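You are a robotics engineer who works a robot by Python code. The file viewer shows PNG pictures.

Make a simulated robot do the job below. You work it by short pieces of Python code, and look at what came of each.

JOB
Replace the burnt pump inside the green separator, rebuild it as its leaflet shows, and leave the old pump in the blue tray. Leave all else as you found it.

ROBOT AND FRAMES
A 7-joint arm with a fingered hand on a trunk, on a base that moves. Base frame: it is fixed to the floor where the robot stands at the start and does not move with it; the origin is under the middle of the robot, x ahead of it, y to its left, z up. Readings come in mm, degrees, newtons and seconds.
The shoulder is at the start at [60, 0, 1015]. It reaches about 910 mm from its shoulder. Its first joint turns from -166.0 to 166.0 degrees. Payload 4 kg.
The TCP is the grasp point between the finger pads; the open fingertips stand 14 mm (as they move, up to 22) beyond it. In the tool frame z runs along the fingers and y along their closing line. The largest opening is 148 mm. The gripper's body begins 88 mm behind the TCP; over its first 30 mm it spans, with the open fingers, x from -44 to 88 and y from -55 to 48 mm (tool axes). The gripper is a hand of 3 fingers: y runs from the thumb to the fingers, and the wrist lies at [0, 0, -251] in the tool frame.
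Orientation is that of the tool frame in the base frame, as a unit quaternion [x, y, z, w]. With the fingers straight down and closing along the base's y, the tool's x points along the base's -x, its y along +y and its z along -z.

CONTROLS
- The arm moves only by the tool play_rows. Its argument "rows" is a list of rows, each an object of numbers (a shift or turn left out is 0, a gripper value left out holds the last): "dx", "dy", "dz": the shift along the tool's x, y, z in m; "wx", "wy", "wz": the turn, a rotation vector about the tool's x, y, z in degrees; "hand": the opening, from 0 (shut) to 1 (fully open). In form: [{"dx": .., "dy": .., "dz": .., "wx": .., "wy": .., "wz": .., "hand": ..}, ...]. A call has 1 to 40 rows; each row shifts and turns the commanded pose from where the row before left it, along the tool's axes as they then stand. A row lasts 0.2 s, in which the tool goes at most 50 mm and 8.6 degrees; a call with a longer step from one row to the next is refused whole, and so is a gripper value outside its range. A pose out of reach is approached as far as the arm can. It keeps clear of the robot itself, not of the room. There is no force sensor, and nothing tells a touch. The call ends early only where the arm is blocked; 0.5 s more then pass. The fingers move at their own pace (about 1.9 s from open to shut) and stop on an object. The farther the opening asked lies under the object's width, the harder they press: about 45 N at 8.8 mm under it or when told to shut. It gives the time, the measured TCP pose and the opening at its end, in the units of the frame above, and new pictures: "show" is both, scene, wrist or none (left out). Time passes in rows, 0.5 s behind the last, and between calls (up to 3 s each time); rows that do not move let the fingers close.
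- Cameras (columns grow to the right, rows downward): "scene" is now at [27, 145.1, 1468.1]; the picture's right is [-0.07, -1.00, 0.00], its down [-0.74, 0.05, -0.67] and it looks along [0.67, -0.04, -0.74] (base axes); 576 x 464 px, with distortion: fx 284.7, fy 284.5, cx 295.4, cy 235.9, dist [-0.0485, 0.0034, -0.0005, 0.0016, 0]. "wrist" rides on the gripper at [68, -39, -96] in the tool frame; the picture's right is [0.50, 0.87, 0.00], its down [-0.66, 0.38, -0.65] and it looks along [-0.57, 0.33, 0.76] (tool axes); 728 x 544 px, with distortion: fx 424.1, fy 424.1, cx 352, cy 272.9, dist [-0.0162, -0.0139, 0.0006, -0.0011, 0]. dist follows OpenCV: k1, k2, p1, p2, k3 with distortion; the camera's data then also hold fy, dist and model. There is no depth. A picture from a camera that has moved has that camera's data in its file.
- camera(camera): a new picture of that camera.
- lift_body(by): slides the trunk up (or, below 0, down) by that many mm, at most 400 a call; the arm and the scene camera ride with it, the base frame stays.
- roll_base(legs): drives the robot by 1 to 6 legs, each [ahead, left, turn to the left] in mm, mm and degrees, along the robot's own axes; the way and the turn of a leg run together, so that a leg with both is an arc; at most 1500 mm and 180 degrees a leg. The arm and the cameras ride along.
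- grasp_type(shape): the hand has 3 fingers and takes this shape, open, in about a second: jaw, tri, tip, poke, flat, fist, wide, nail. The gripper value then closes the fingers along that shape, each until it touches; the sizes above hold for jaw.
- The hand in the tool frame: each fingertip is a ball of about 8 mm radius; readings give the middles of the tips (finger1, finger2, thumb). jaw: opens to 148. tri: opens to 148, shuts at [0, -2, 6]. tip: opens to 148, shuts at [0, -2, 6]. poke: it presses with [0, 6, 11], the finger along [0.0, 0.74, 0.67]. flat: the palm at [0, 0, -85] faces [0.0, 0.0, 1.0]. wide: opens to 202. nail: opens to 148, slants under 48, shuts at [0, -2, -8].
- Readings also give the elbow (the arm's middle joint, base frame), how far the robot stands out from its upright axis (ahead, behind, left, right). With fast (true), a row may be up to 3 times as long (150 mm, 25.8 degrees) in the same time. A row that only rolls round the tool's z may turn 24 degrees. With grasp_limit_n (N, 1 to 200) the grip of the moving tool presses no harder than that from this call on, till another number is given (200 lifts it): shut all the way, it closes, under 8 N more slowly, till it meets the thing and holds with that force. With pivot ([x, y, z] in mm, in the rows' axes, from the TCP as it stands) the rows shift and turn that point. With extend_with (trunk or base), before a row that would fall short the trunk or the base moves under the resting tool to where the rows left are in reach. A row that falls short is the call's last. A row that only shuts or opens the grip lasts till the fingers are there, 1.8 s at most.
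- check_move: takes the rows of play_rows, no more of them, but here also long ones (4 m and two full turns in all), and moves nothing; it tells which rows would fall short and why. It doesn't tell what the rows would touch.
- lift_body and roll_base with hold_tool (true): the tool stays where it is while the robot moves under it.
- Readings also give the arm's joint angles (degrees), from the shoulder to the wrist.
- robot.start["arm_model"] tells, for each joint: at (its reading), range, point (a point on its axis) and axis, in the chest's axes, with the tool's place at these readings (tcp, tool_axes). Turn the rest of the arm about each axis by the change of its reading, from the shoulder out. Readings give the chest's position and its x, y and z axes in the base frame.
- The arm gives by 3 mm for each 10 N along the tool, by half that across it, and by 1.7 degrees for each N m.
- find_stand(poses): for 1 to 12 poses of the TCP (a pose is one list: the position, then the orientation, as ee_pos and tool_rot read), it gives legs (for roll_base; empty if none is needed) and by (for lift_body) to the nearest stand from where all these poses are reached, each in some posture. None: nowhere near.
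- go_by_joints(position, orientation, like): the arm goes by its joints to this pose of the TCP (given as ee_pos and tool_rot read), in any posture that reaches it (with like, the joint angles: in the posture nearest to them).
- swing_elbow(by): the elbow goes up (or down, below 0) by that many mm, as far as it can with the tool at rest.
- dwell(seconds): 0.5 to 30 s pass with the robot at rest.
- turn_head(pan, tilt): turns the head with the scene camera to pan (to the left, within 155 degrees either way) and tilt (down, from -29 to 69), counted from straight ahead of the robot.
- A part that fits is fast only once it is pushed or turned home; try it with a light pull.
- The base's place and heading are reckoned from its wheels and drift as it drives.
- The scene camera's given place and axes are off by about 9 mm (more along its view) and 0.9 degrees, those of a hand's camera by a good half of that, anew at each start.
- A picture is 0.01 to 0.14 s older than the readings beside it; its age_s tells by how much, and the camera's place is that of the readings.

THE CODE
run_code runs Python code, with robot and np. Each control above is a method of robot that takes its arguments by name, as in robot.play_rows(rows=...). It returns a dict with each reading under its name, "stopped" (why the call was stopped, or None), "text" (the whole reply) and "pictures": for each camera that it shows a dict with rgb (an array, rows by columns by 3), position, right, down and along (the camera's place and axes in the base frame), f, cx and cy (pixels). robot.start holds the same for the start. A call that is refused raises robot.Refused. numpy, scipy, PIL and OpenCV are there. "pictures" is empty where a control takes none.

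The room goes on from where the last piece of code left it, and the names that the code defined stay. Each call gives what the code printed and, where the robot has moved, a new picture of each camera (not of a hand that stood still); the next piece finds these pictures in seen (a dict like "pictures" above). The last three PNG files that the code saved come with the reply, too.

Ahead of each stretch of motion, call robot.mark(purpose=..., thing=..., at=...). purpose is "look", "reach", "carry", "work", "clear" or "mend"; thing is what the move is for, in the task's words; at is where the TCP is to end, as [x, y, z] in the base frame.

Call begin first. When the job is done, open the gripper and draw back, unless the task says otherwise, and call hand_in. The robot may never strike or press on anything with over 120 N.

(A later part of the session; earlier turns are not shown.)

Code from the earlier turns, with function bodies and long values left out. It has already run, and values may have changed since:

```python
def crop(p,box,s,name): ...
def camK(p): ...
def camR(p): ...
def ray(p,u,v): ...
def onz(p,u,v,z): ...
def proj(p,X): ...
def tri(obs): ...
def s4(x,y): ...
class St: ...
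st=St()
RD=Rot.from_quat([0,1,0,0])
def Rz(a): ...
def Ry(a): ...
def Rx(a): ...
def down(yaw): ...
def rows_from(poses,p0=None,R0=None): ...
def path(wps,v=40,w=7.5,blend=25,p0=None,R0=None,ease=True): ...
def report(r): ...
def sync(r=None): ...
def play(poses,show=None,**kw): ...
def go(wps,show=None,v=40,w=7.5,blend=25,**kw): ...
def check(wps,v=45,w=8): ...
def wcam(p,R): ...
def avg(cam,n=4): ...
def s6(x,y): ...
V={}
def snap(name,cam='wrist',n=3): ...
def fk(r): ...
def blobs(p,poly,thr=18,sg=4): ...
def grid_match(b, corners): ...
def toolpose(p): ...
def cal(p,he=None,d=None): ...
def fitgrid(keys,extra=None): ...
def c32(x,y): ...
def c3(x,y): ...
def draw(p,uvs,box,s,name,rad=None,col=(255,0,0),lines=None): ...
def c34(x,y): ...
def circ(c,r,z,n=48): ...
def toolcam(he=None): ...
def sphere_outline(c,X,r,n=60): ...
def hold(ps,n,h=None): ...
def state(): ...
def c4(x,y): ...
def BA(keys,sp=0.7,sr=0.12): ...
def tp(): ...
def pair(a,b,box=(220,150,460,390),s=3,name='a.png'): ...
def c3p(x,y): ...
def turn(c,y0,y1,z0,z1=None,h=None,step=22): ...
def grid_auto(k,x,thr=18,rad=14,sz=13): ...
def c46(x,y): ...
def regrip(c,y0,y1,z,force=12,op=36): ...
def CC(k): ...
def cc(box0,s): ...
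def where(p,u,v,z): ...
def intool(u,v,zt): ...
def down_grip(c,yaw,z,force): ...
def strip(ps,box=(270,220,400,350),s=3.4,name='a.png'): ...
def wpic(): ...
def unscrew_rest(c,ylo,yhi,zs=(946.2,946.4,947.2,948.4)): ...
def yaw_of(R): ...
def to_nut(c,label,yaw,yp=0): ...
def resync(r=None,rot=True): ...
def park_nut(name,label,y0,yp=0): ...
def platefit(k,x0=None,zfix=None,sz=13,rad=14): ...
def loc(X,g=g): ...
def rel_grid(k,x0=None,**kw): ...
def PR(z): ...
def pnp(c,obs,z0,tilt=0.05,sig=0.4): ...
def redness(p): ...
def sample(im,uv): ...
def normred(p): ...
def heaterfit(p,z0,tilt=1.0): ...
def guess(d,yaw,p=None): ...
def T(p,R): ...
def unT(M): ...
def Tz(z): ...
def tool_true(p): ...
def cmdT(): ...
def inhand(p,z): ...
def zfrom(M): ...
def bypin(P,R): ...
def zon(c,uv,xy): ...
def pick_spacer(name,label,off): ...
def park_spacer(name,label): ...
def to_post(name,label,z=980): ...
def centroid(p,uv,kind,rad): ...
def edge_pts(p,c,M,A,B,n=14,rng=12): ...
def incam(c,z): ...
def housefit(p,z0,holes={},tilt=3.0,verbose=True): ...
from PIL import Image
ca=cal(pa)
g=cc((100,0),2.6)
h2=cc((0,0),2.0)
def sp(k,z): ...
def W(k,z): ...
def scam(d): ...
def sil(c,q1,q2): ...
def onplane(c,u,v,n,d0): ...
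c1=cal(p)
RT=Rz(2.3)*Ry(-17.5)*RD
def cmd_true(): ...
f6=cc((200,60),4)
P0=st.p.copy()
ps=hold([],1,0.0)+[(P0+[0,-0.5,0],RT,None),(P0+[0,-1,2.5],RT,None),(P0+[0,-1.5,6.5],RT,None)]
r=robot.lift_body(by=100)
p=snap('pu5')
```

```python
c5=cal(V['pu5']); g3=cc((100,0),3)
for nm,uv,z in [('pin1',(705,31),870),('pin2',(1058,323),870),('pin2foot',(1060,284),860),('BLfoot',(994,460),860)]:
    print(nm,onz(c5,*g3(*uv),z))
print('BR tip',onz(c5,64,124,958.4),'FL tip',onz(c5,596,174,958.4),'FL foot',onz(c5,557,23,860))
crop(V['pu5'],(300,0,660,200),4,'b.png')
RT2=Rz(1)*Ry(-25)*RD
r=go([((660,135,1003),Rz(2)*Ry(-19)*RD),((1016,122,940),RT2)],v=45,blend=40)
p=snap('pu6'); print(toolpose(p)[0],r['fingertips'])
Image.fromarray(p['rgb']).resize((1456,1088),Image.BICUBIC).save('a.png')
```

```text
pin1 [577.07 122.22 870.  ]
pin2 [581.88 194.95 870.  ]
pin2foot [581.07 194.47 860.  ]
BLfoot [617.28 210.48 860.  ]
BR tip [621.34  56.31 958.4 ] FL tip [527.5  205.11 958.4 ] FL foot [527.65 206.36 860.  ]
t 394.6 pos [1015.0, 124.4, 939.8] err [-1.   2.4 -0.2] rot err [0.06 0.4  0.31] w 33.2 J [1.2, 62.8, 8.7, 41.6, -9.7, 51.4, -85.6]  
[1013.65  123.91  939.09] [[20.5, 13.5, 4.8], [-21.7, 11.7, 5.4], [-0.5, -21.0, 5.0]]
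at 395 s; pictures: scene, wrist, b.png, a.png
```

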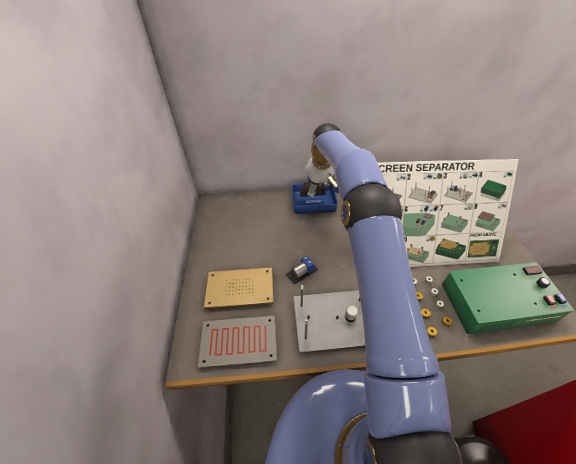

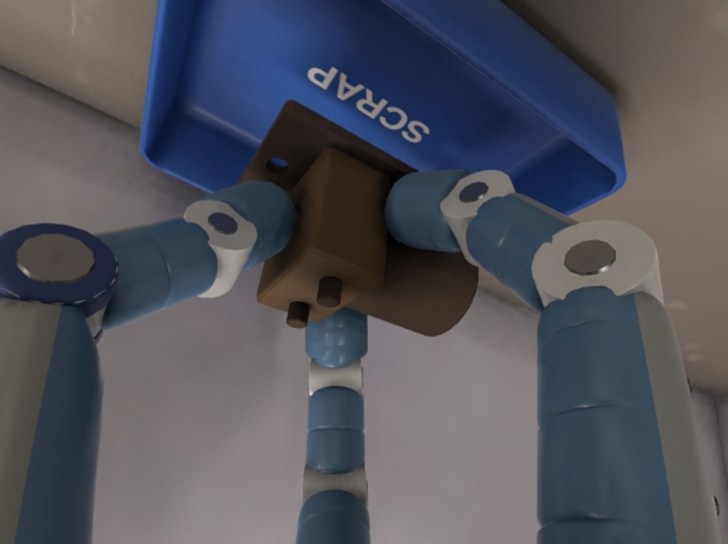

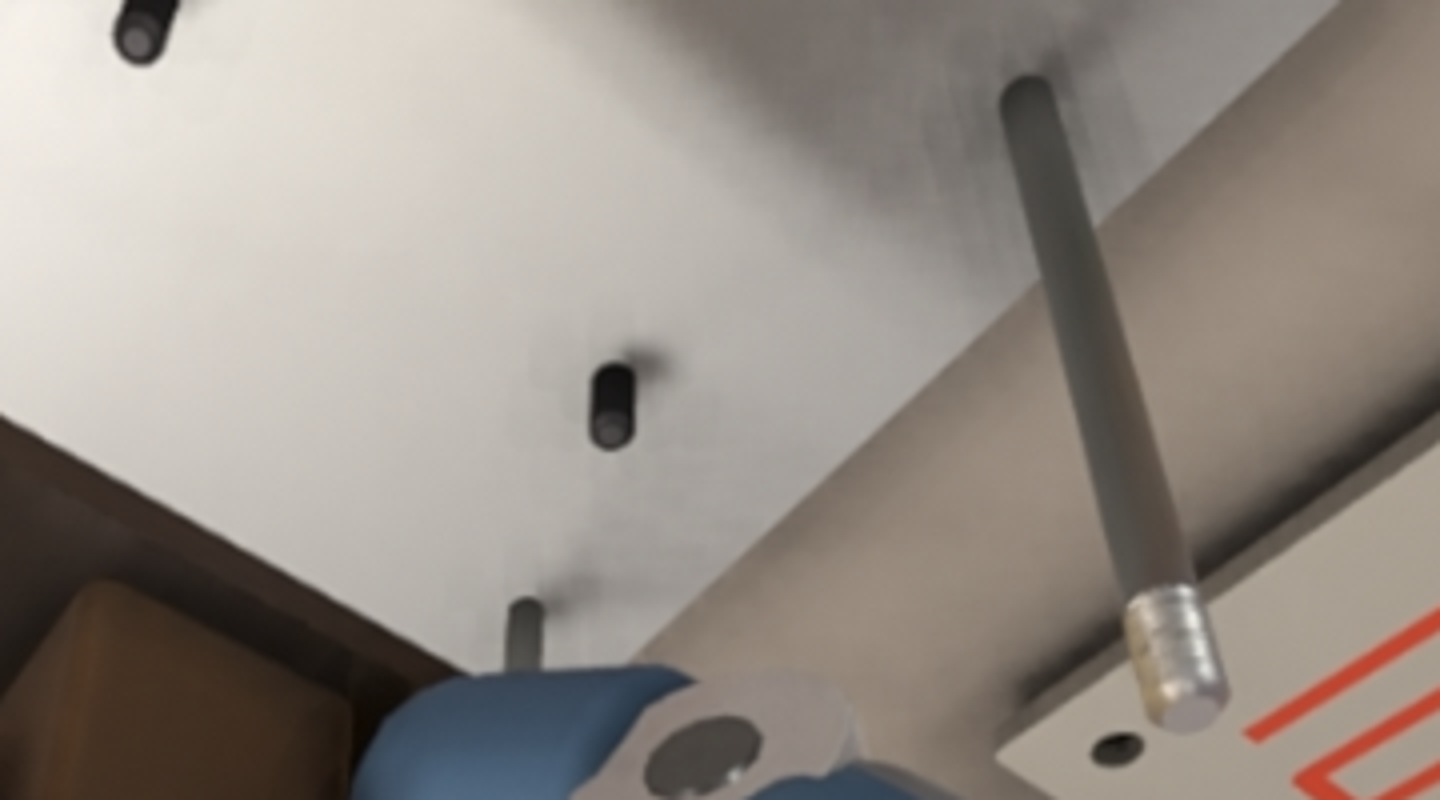

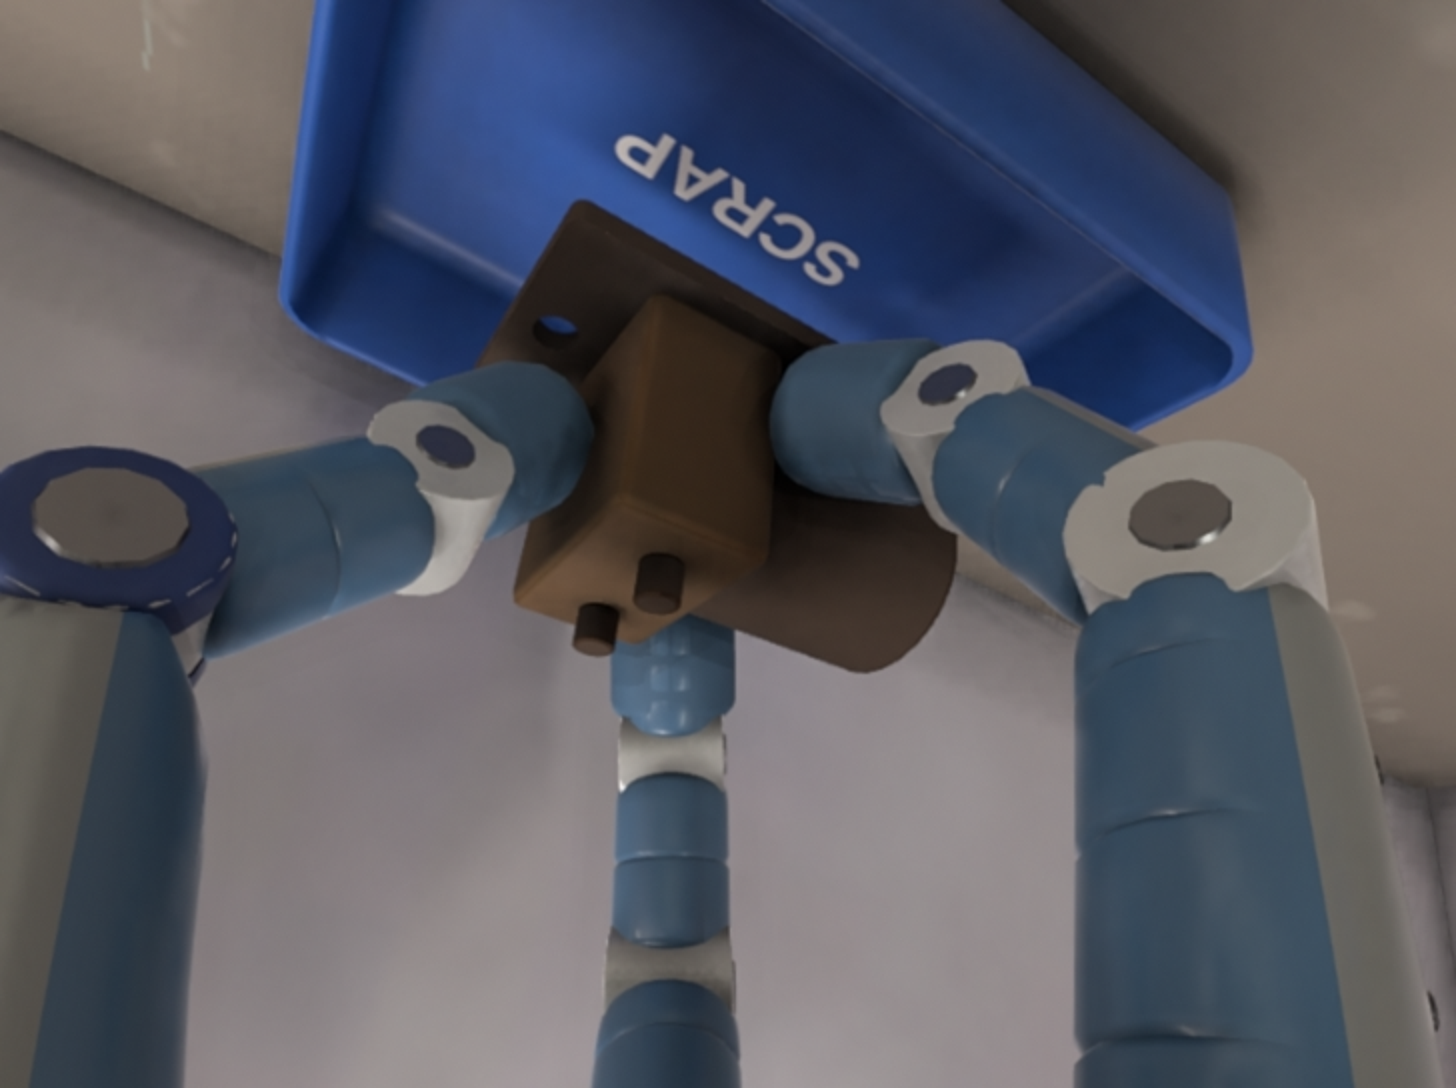

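```python
c6=cal(V['pu6'])
for z in (886,889,892):
    print(z,'front rim',onz(c6,*h2(770,0),z),onz(c6,*h2(1200,325),z),'left rim',onz(c6,*h2(1140,420),z),onz(c6,*h2(1220,380),z),'right rim',onz(c6,*h2(320,0),z),onz(c6,*h2(285,280),z),'back',onz(c6,*h2(410,380),z))
print('front foot',onz(c6,*h2(1005,0),850.5),onz(c6,*h2(1215,180),850.5))
print('FL rim corner',tri([(c6,*h2(1245,358)),(ca,*h2(472,708)),(c1,*h2(437,797))]))
print('BR rim corner',tri([(c6,*h2(285,303)),(ca,*h2(207,678)),(c1,*h2(160,757))]))
S=avg('scene'); crop(S,(280,165,350,225),14,'c.png')
uvS=proj(S,[1040,135,853])[0]; print(uvS)
print('text',onz(c6,*h2(735,210),853))
```

```text
886 front rim [974.99 105.75 886.  ] [975.09 190.57 886.  ] left rim [996.36 204.42 886.  ] [980.59 204.22 886.  ] right rim [1012.79   53.33  886.  ] [1081.83   54.2   886.  ] back [1096.81   84.21  886.  ]
889 front rim [973.33 105.28 889.  ] [973.43 187.79 889.  ] left rim [994.12 201.25 889.  ] [978.78 201.06 889.  ] right rim [1010.1    54.29  889.  ] [1077.27   55.13  889.  ] back [1091.84   84.32  889.  ]
892 front rim [971.68 104.81 892.  ] [971.77 185.   892.  ] left rim [991.89 198.09 892.  ] [976.97 197.91 892.  ] right rim [1007.42   55.24  892.  ] [1072.71   56.06  892.  ] back [1086.86   84.43  892.  ]
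front foot [971.91 141.7  850.5 ] [971.82 194.1  850.5 ]
FL rim corner (array([976.09, 206.78, 887.24]), [4.1, 1.8, 2.6])
BR rim corner (array([1073.91,   61.81,  895.23]), [4.0, 2.3, 2.4])
[310.82 197.92]
text [1033.12  128.47  853.  ]
at 395 s; pictures: c.png
```

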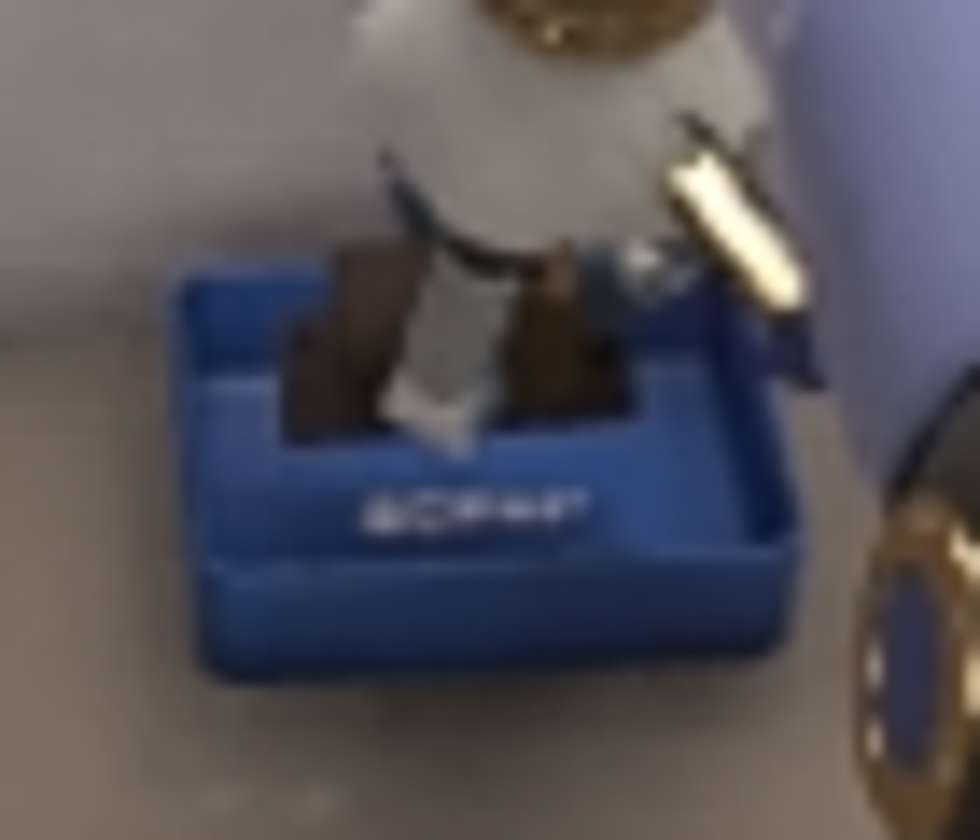

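```python
robot.mark(purpose='carry',thing='burnt pump',at=[1030,113,884])
RT3=Rz(0.5)*Ry(-23.5)*RD
check([((1028,113,900),RT3),((1030,112.5,884),RT3)])
r=go([((1028.5,113,897),RT3,None,22),((1030,112.5,884.0),RT3,None,7)],blend=8)
p=snap('pu7'); print(toolpose(p)[0],r['fingertips'])
Image.fromarray(p['rgb']).resize((1456,1088),Image.BICUBIC).save('a.png')
```

```text
every row is in reach
fingertips at the last pose, as now bent (base frame): [[1012.0, 126.0, 871.0], [1050.0, 126.0, 887.0], [1032.0, 93.0, 879.0]]
t 396.1 pos [1029.0, 112.5, 884.3] err [-1.   0.   0.3] rot err [-0.01  0.18  0.08] w 34.3 J [1.2, 73.8, 8.7, 28.8, -9.7, 54.4, -87.0]  
[1027.96  113.61  884.89] [[20.5, 13.5, 4.8], [-21.2, 10.9, 4.6], [-0.5, -21.0, 5.0]]
at 396 s; pictures: scene, wrist, a.png
```

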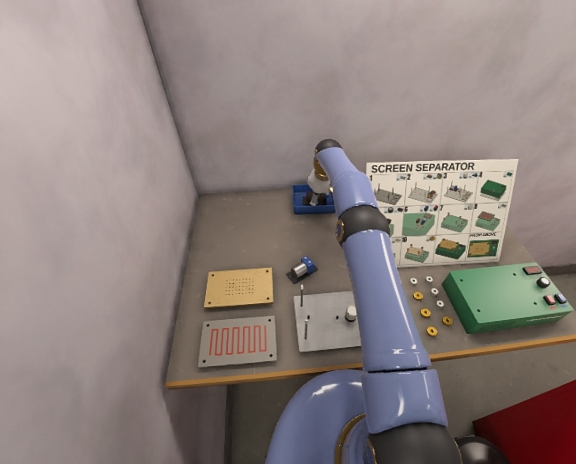

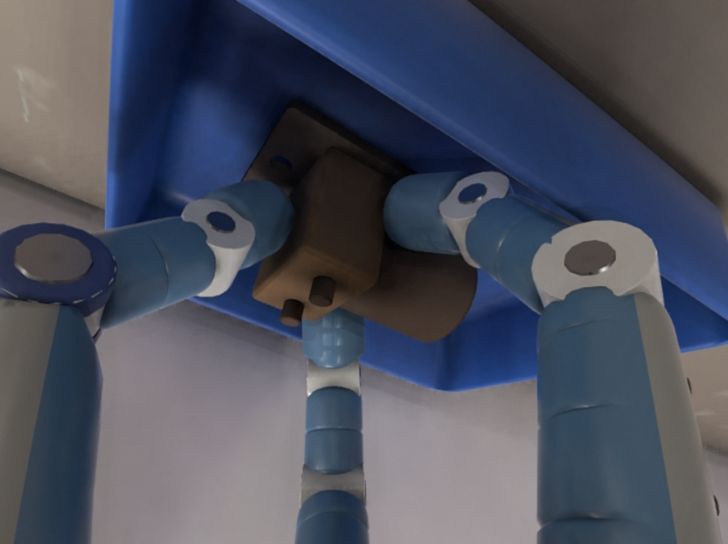

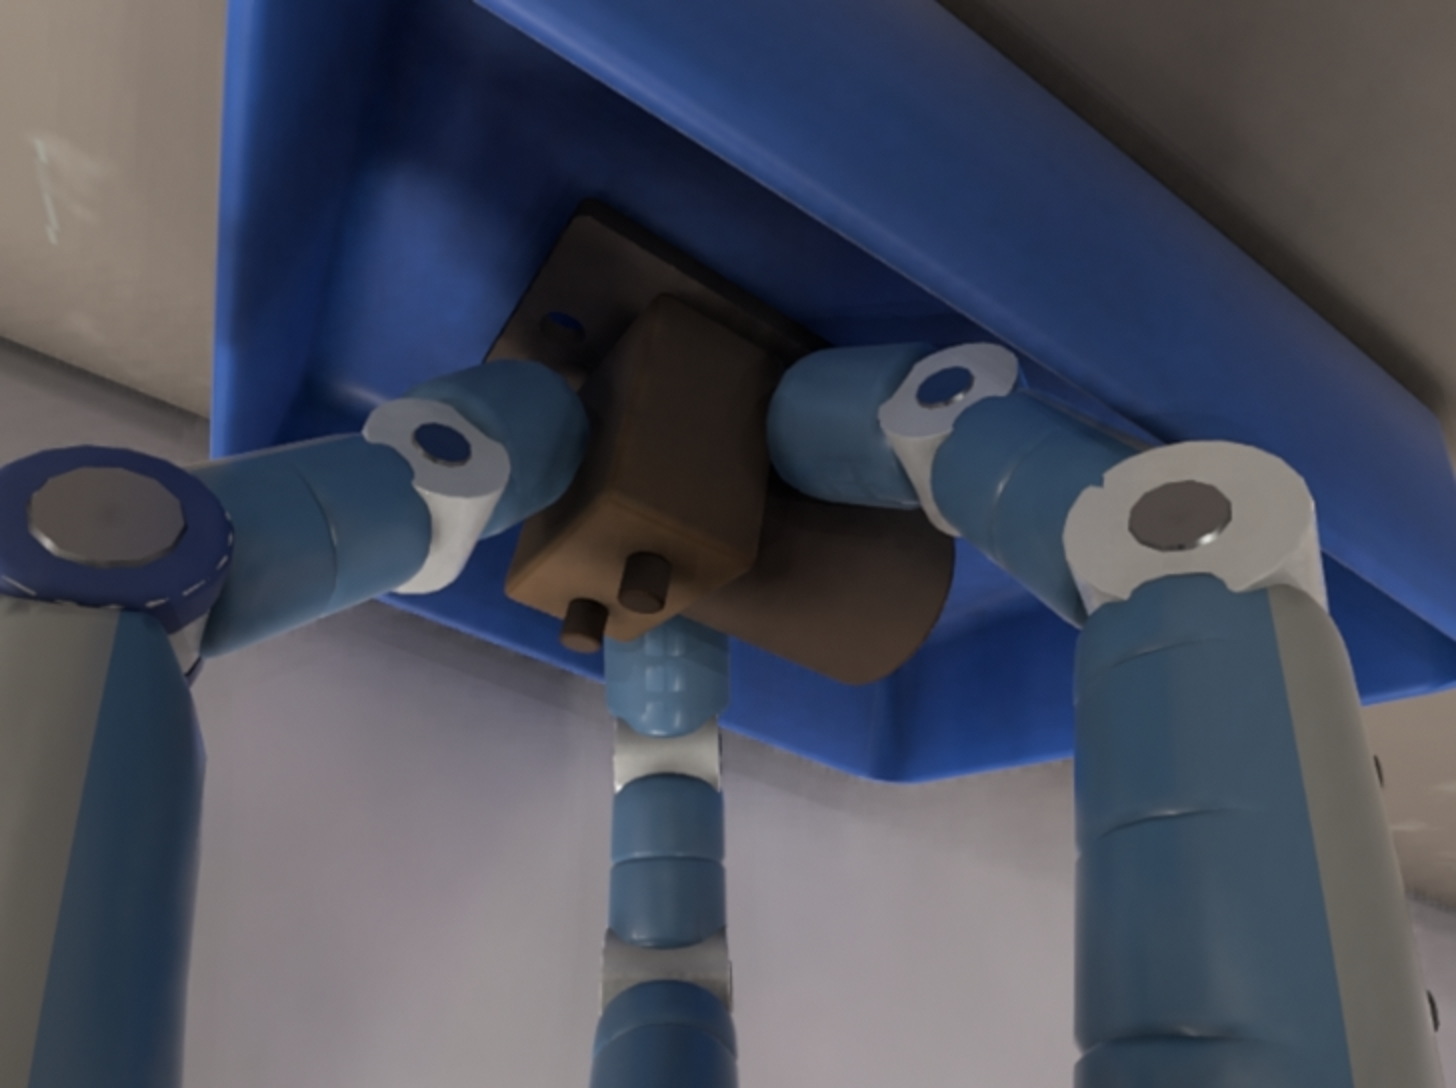

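```python
robot.mark(purpose='clear',thing='burnt pump',at=[1012,114,935])
P0=st.p.copy(); zt=st.R.apply([0,0,1])
r=play(hold([],1,51/202)+hold([],1))
print(r['fingertips'])
ps=path([(P0-zt*18+[2,1,0],RT3,None,12),((1010,116,935),RT3,None,25)],blend=10)
r=play(ps); p=snap('pu8'); 
Image.fromarray(p['rgb']).resize((1456,1088),Image.BICUBIC).save('a.png')
```

```text
t 397.5 pos [1028.7, 112.5, 883.9] err [-1.3  0.  -0.1] rot err [0.2  0.32 0.24] w 54.9 J [1.1, 74.7, 8.8, 27.1, -9.7, 55.4, -87.2]  
[[33.2, 18.8, 6.1], [-28.6, 17.3, 4.8], [-0.3, -33.2, 5.5]]
t 398.7 pos [1011.2, 117.6, 933.9] err [ 1.2  1.6 -1.1] rot err [-0.03 -0.04  0.2 ] w 52.7 J [1.7, 63.2, 8.7, 41.5, -9.8, 52.3, -85.5]
at 399 s; pictures: scene, wrist, a.png
```

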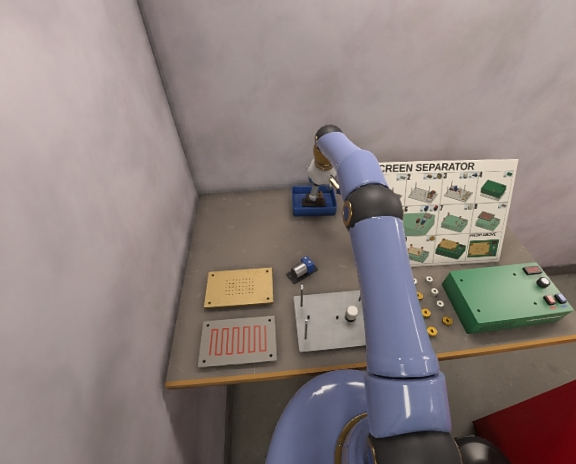

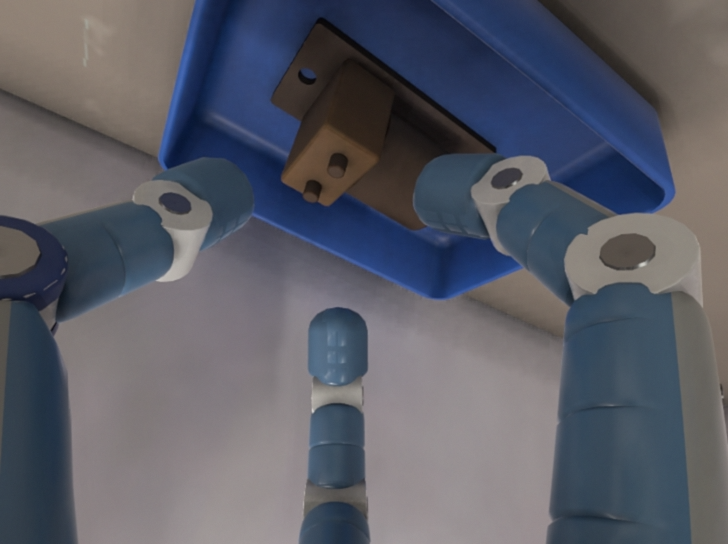

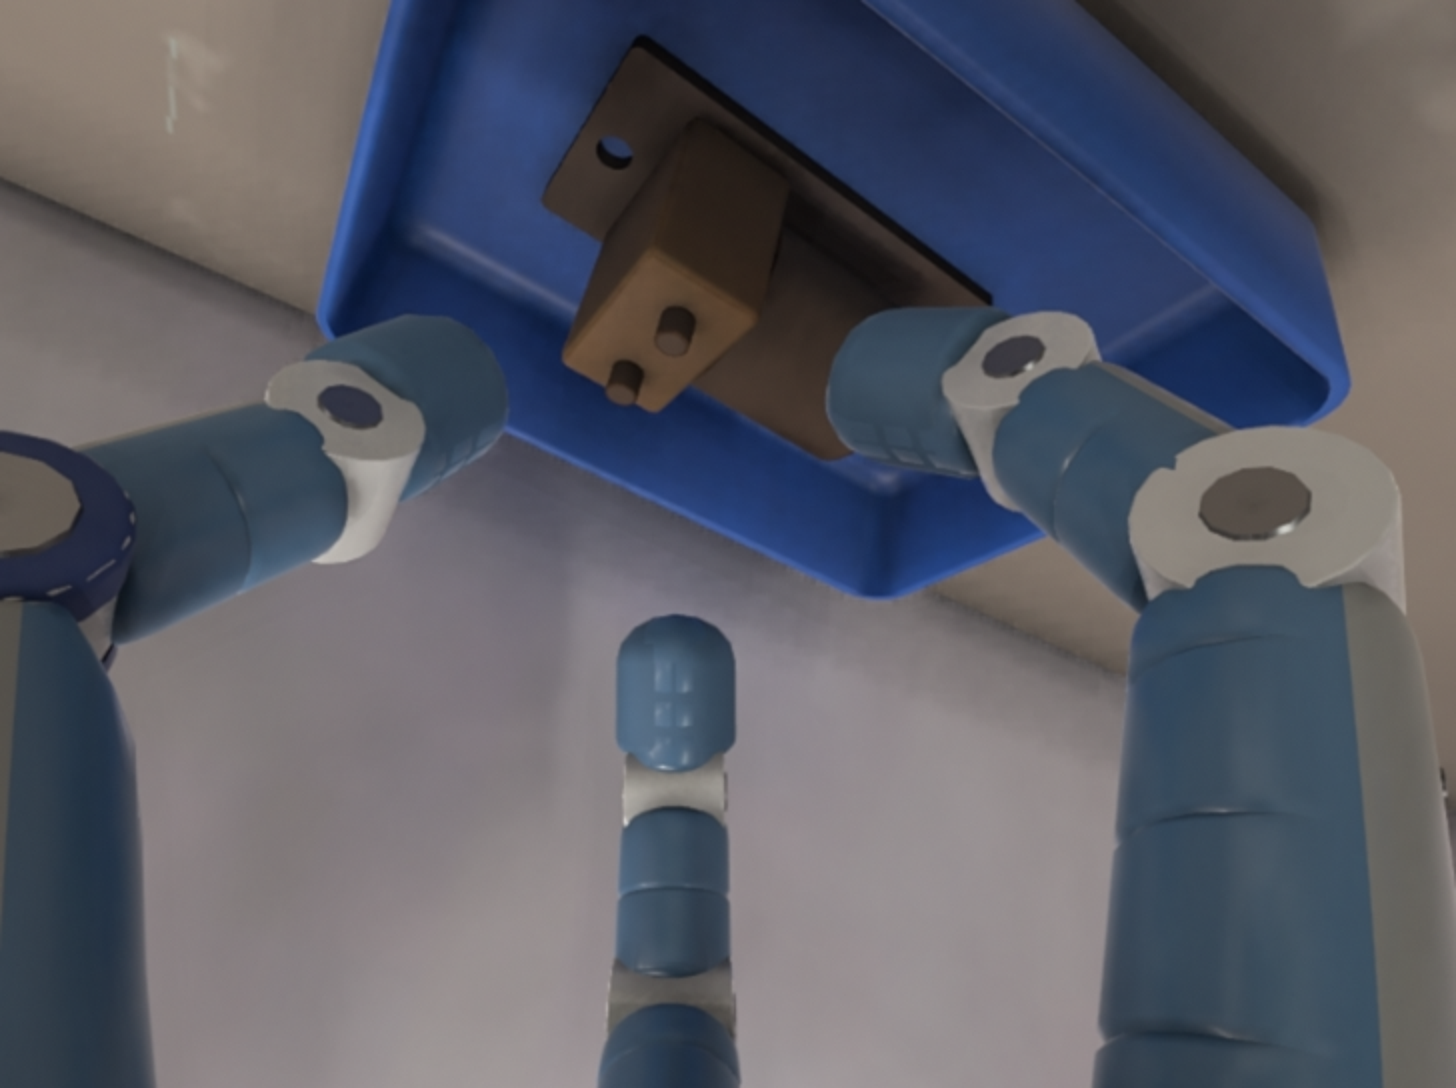

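```python
c8=cal(V['pu8']); z=889
print('front rim',onz(c8,*h2(868,0),z),onz(c8,*h2(1305,360),z),'right rim',onz(c8,*h2(395,0),z),onz(c8,*h2(322,310),z),'left',onz(c8,*h2(1310,415),z))
robot.mark(purpose='reach',thing='new pump',at=[737,185,877])
RN=down(33.5)
check([((900,140,950),Rz(12)*Ry(-12)*RD),((737.5,185,925),RN)])
r=go([((900,142,950),Rz(12)*Ry(-12)*RD,60/202),((737.5,185,925),RN)],v=45,blend=50)
p=snap('np0'); print(toolpose(p)[0],r['fingertips'])
Image.fromarray(p['rgb']).resize((1456,1088),Image.BICUBIC).save('a.png'); crop(p,(200,60,540,320),4,'b.png')
```

```text
front rim [961.63 108.84 889.  ] [963.76 196.73 889.  ] right rim [996.67  58.92 889.  ] [1069.61   57.86  889.  ] left [970.23 209.27 889.  ]
every row is in reach
fingertips at the last pose, as now bent (base frame): [[703.0, 183.0, 919.0], [751.0, 215.0, 920.0], [755.0, 158.0, 919.0]]
t 400.8 pos [734.8, 186.4, 923.3] err [-2.7  1.4 -1.7] rot err [-0.25  0.04 -0.15] w 61.1 J [3.6, 32.1, 18.7, 100.1, -13.1, 50.0, -102.4]  
[735.59 188.32 923.07] [[33.0, 18.5, 6.2], [-33.5, 19.4, 4.1], [-0.1, -37.4, 5.8]]
at 401 s; pictures: scene, wrist, a.png, b.png
```

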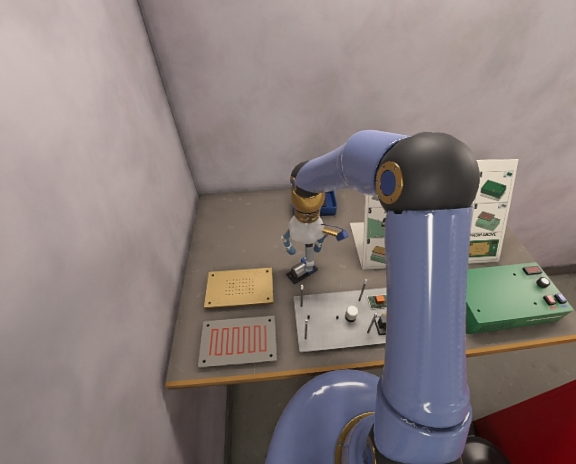

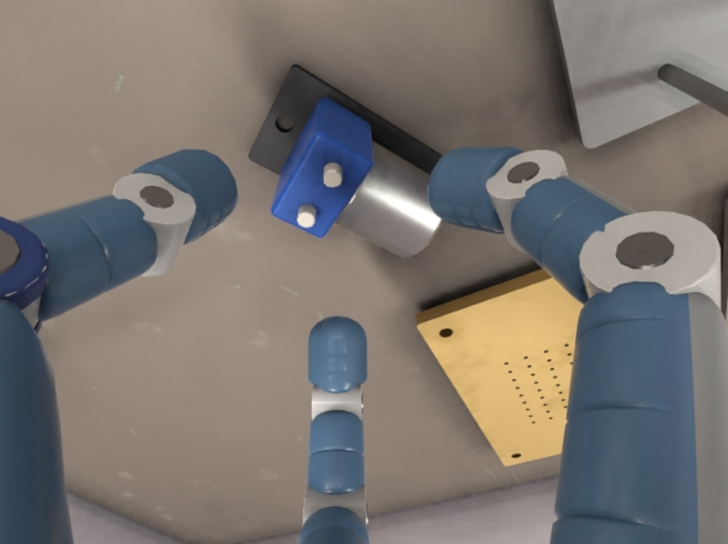

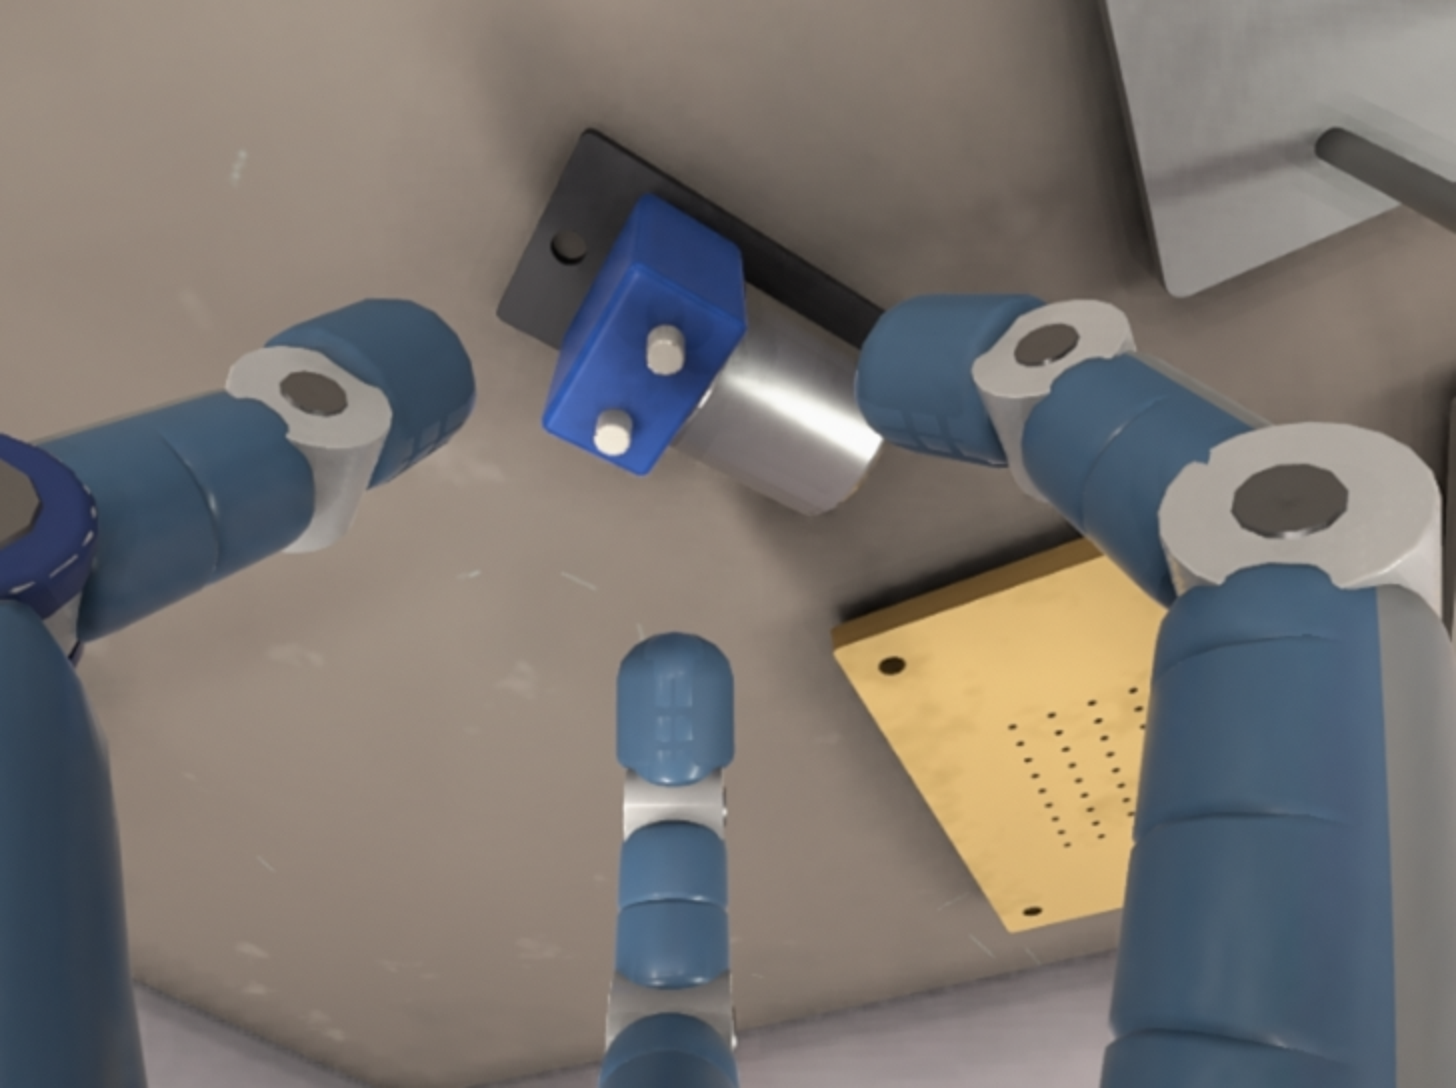

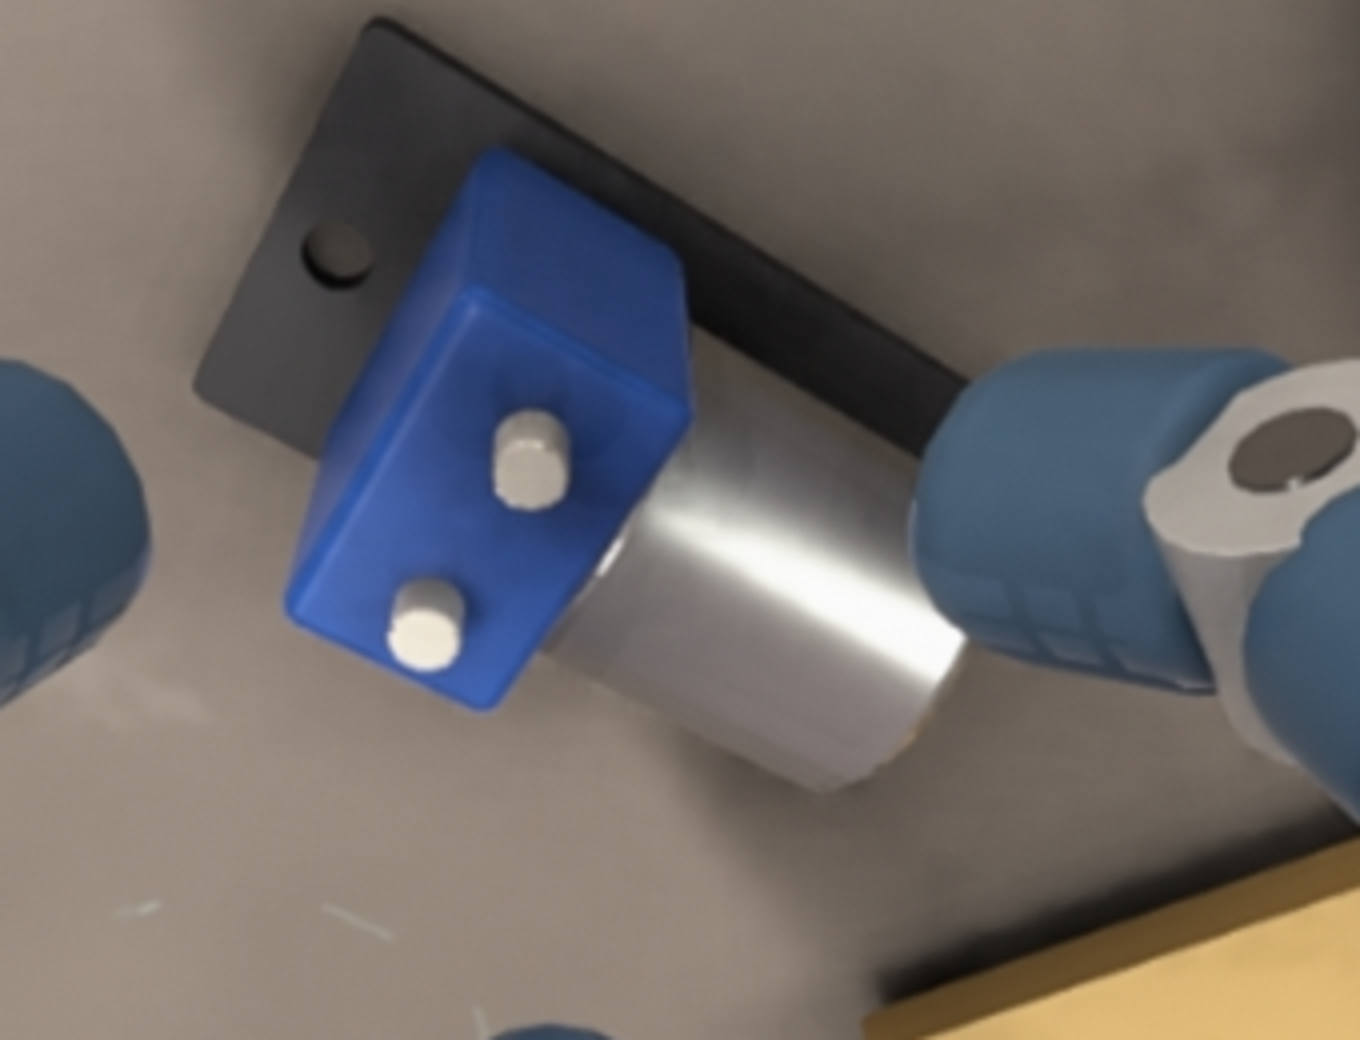

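```python
cn0=cal(V['np0'])
N0={'nipF':((531,472),896.4),'nipB':((425,637),896.4),'hole':((338,255),853.5),'A':((477,300),888),'B':((690,412),888),'C':((483,712),888),'D':((287,610),888),'bBR':((193,393),853.5),'bFR':((372,18),851),'fe':((965,380),850.5),'fe0':((420,33),850.5)}
X={k:onz(cn0,*f6(*uv),z) for k,(uv,z) in N0.items()}
for k in X: print(k,X[k])
e=X['fe']-X['fe0']; print('yaw',np.degrees(np.arctan2(-e[0],e[1])))
e=X['nipB']-X['nipF']; print('yaw nip',np.degrees(np.arctan2(e[1],e[0])),np.linalg.norm(e))
print('nip mid',(X['nipB']+X['nipF'])/2,'head',(X['A']+X['B']+X['C']+X['D'])/4, 'tcp',toolpose(V['np0'])[0],yaw_of(toolpose(V['np0'])[1]))
print(tri([(cn0,*f6(531,472)),(ca,*g(517,702))]),tri([(cn0,*f6(425,637)),(ca,*g(525,738))]),tri([(cn0,*f6(338,255)),(ca,*g(491,600))]))
```

```text
nipF [730.68 178.02 896.4 ]
nipB [745.81 187.64 896.4 ]
hole [748.34 168.37 853.5 ]
A [729.83 166.8  888.  ]
B [718.77 182.74 888.  ]
C [748.47 201.65 888.  ]
D [758.72 184.21 888.  ]
bBR [769.34 174.05 853.5 ]
bFR [734.75 151.75 851.  ]
fe [697.58 209.21 850.5 ]
fe0 [731.59 154.88 850.5 ]
yaw 32.0438728595924
yaw nip 32.444269787195225 17.9289149997703
nip mid [738.24 182.83 896.4 ] head [738.95 183.85 888.  ] tcp [735.59 188.32 923.07] 33.33244345147271
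(array([731.  , 178.61, 895.24]), [0.1, 0.1]) (array([746.06, 188.3 , 895.9 ]), [0.3, 0.3]) (array([747.62, 167.33, 855.84]), [0.4, 0.4])
at 401 s; pictures: none, as the robot has not moved
```

```python
RN=down(32.4)
r=go([((737,185.2,900),RN,None,22),((737,185.2,878),RN,None,14)],blend=5)
p=snap('np1',n=4); print(toolpose(p)[0],r['fingertips'])
crop(p,(200,120,540,420),4,'b.png')
```

```text
t 402.1 pos [734.7, 185.3, 877.2] err [-2.3  0.1 -0.8] rot err [-0.1   0.33  0.12] w 61.1 J [2.7, 37.0, 17.2, 101.4, -14.8, 44.2, -100.4]  
[736.34 185.61 879.63] [[33.0, 18.5, 6.2], [-33.5, 19.4, 4.1], [-0.1, -37.4, 5.8]]
at 402 s; pictures: scene, wrist, b.png
```

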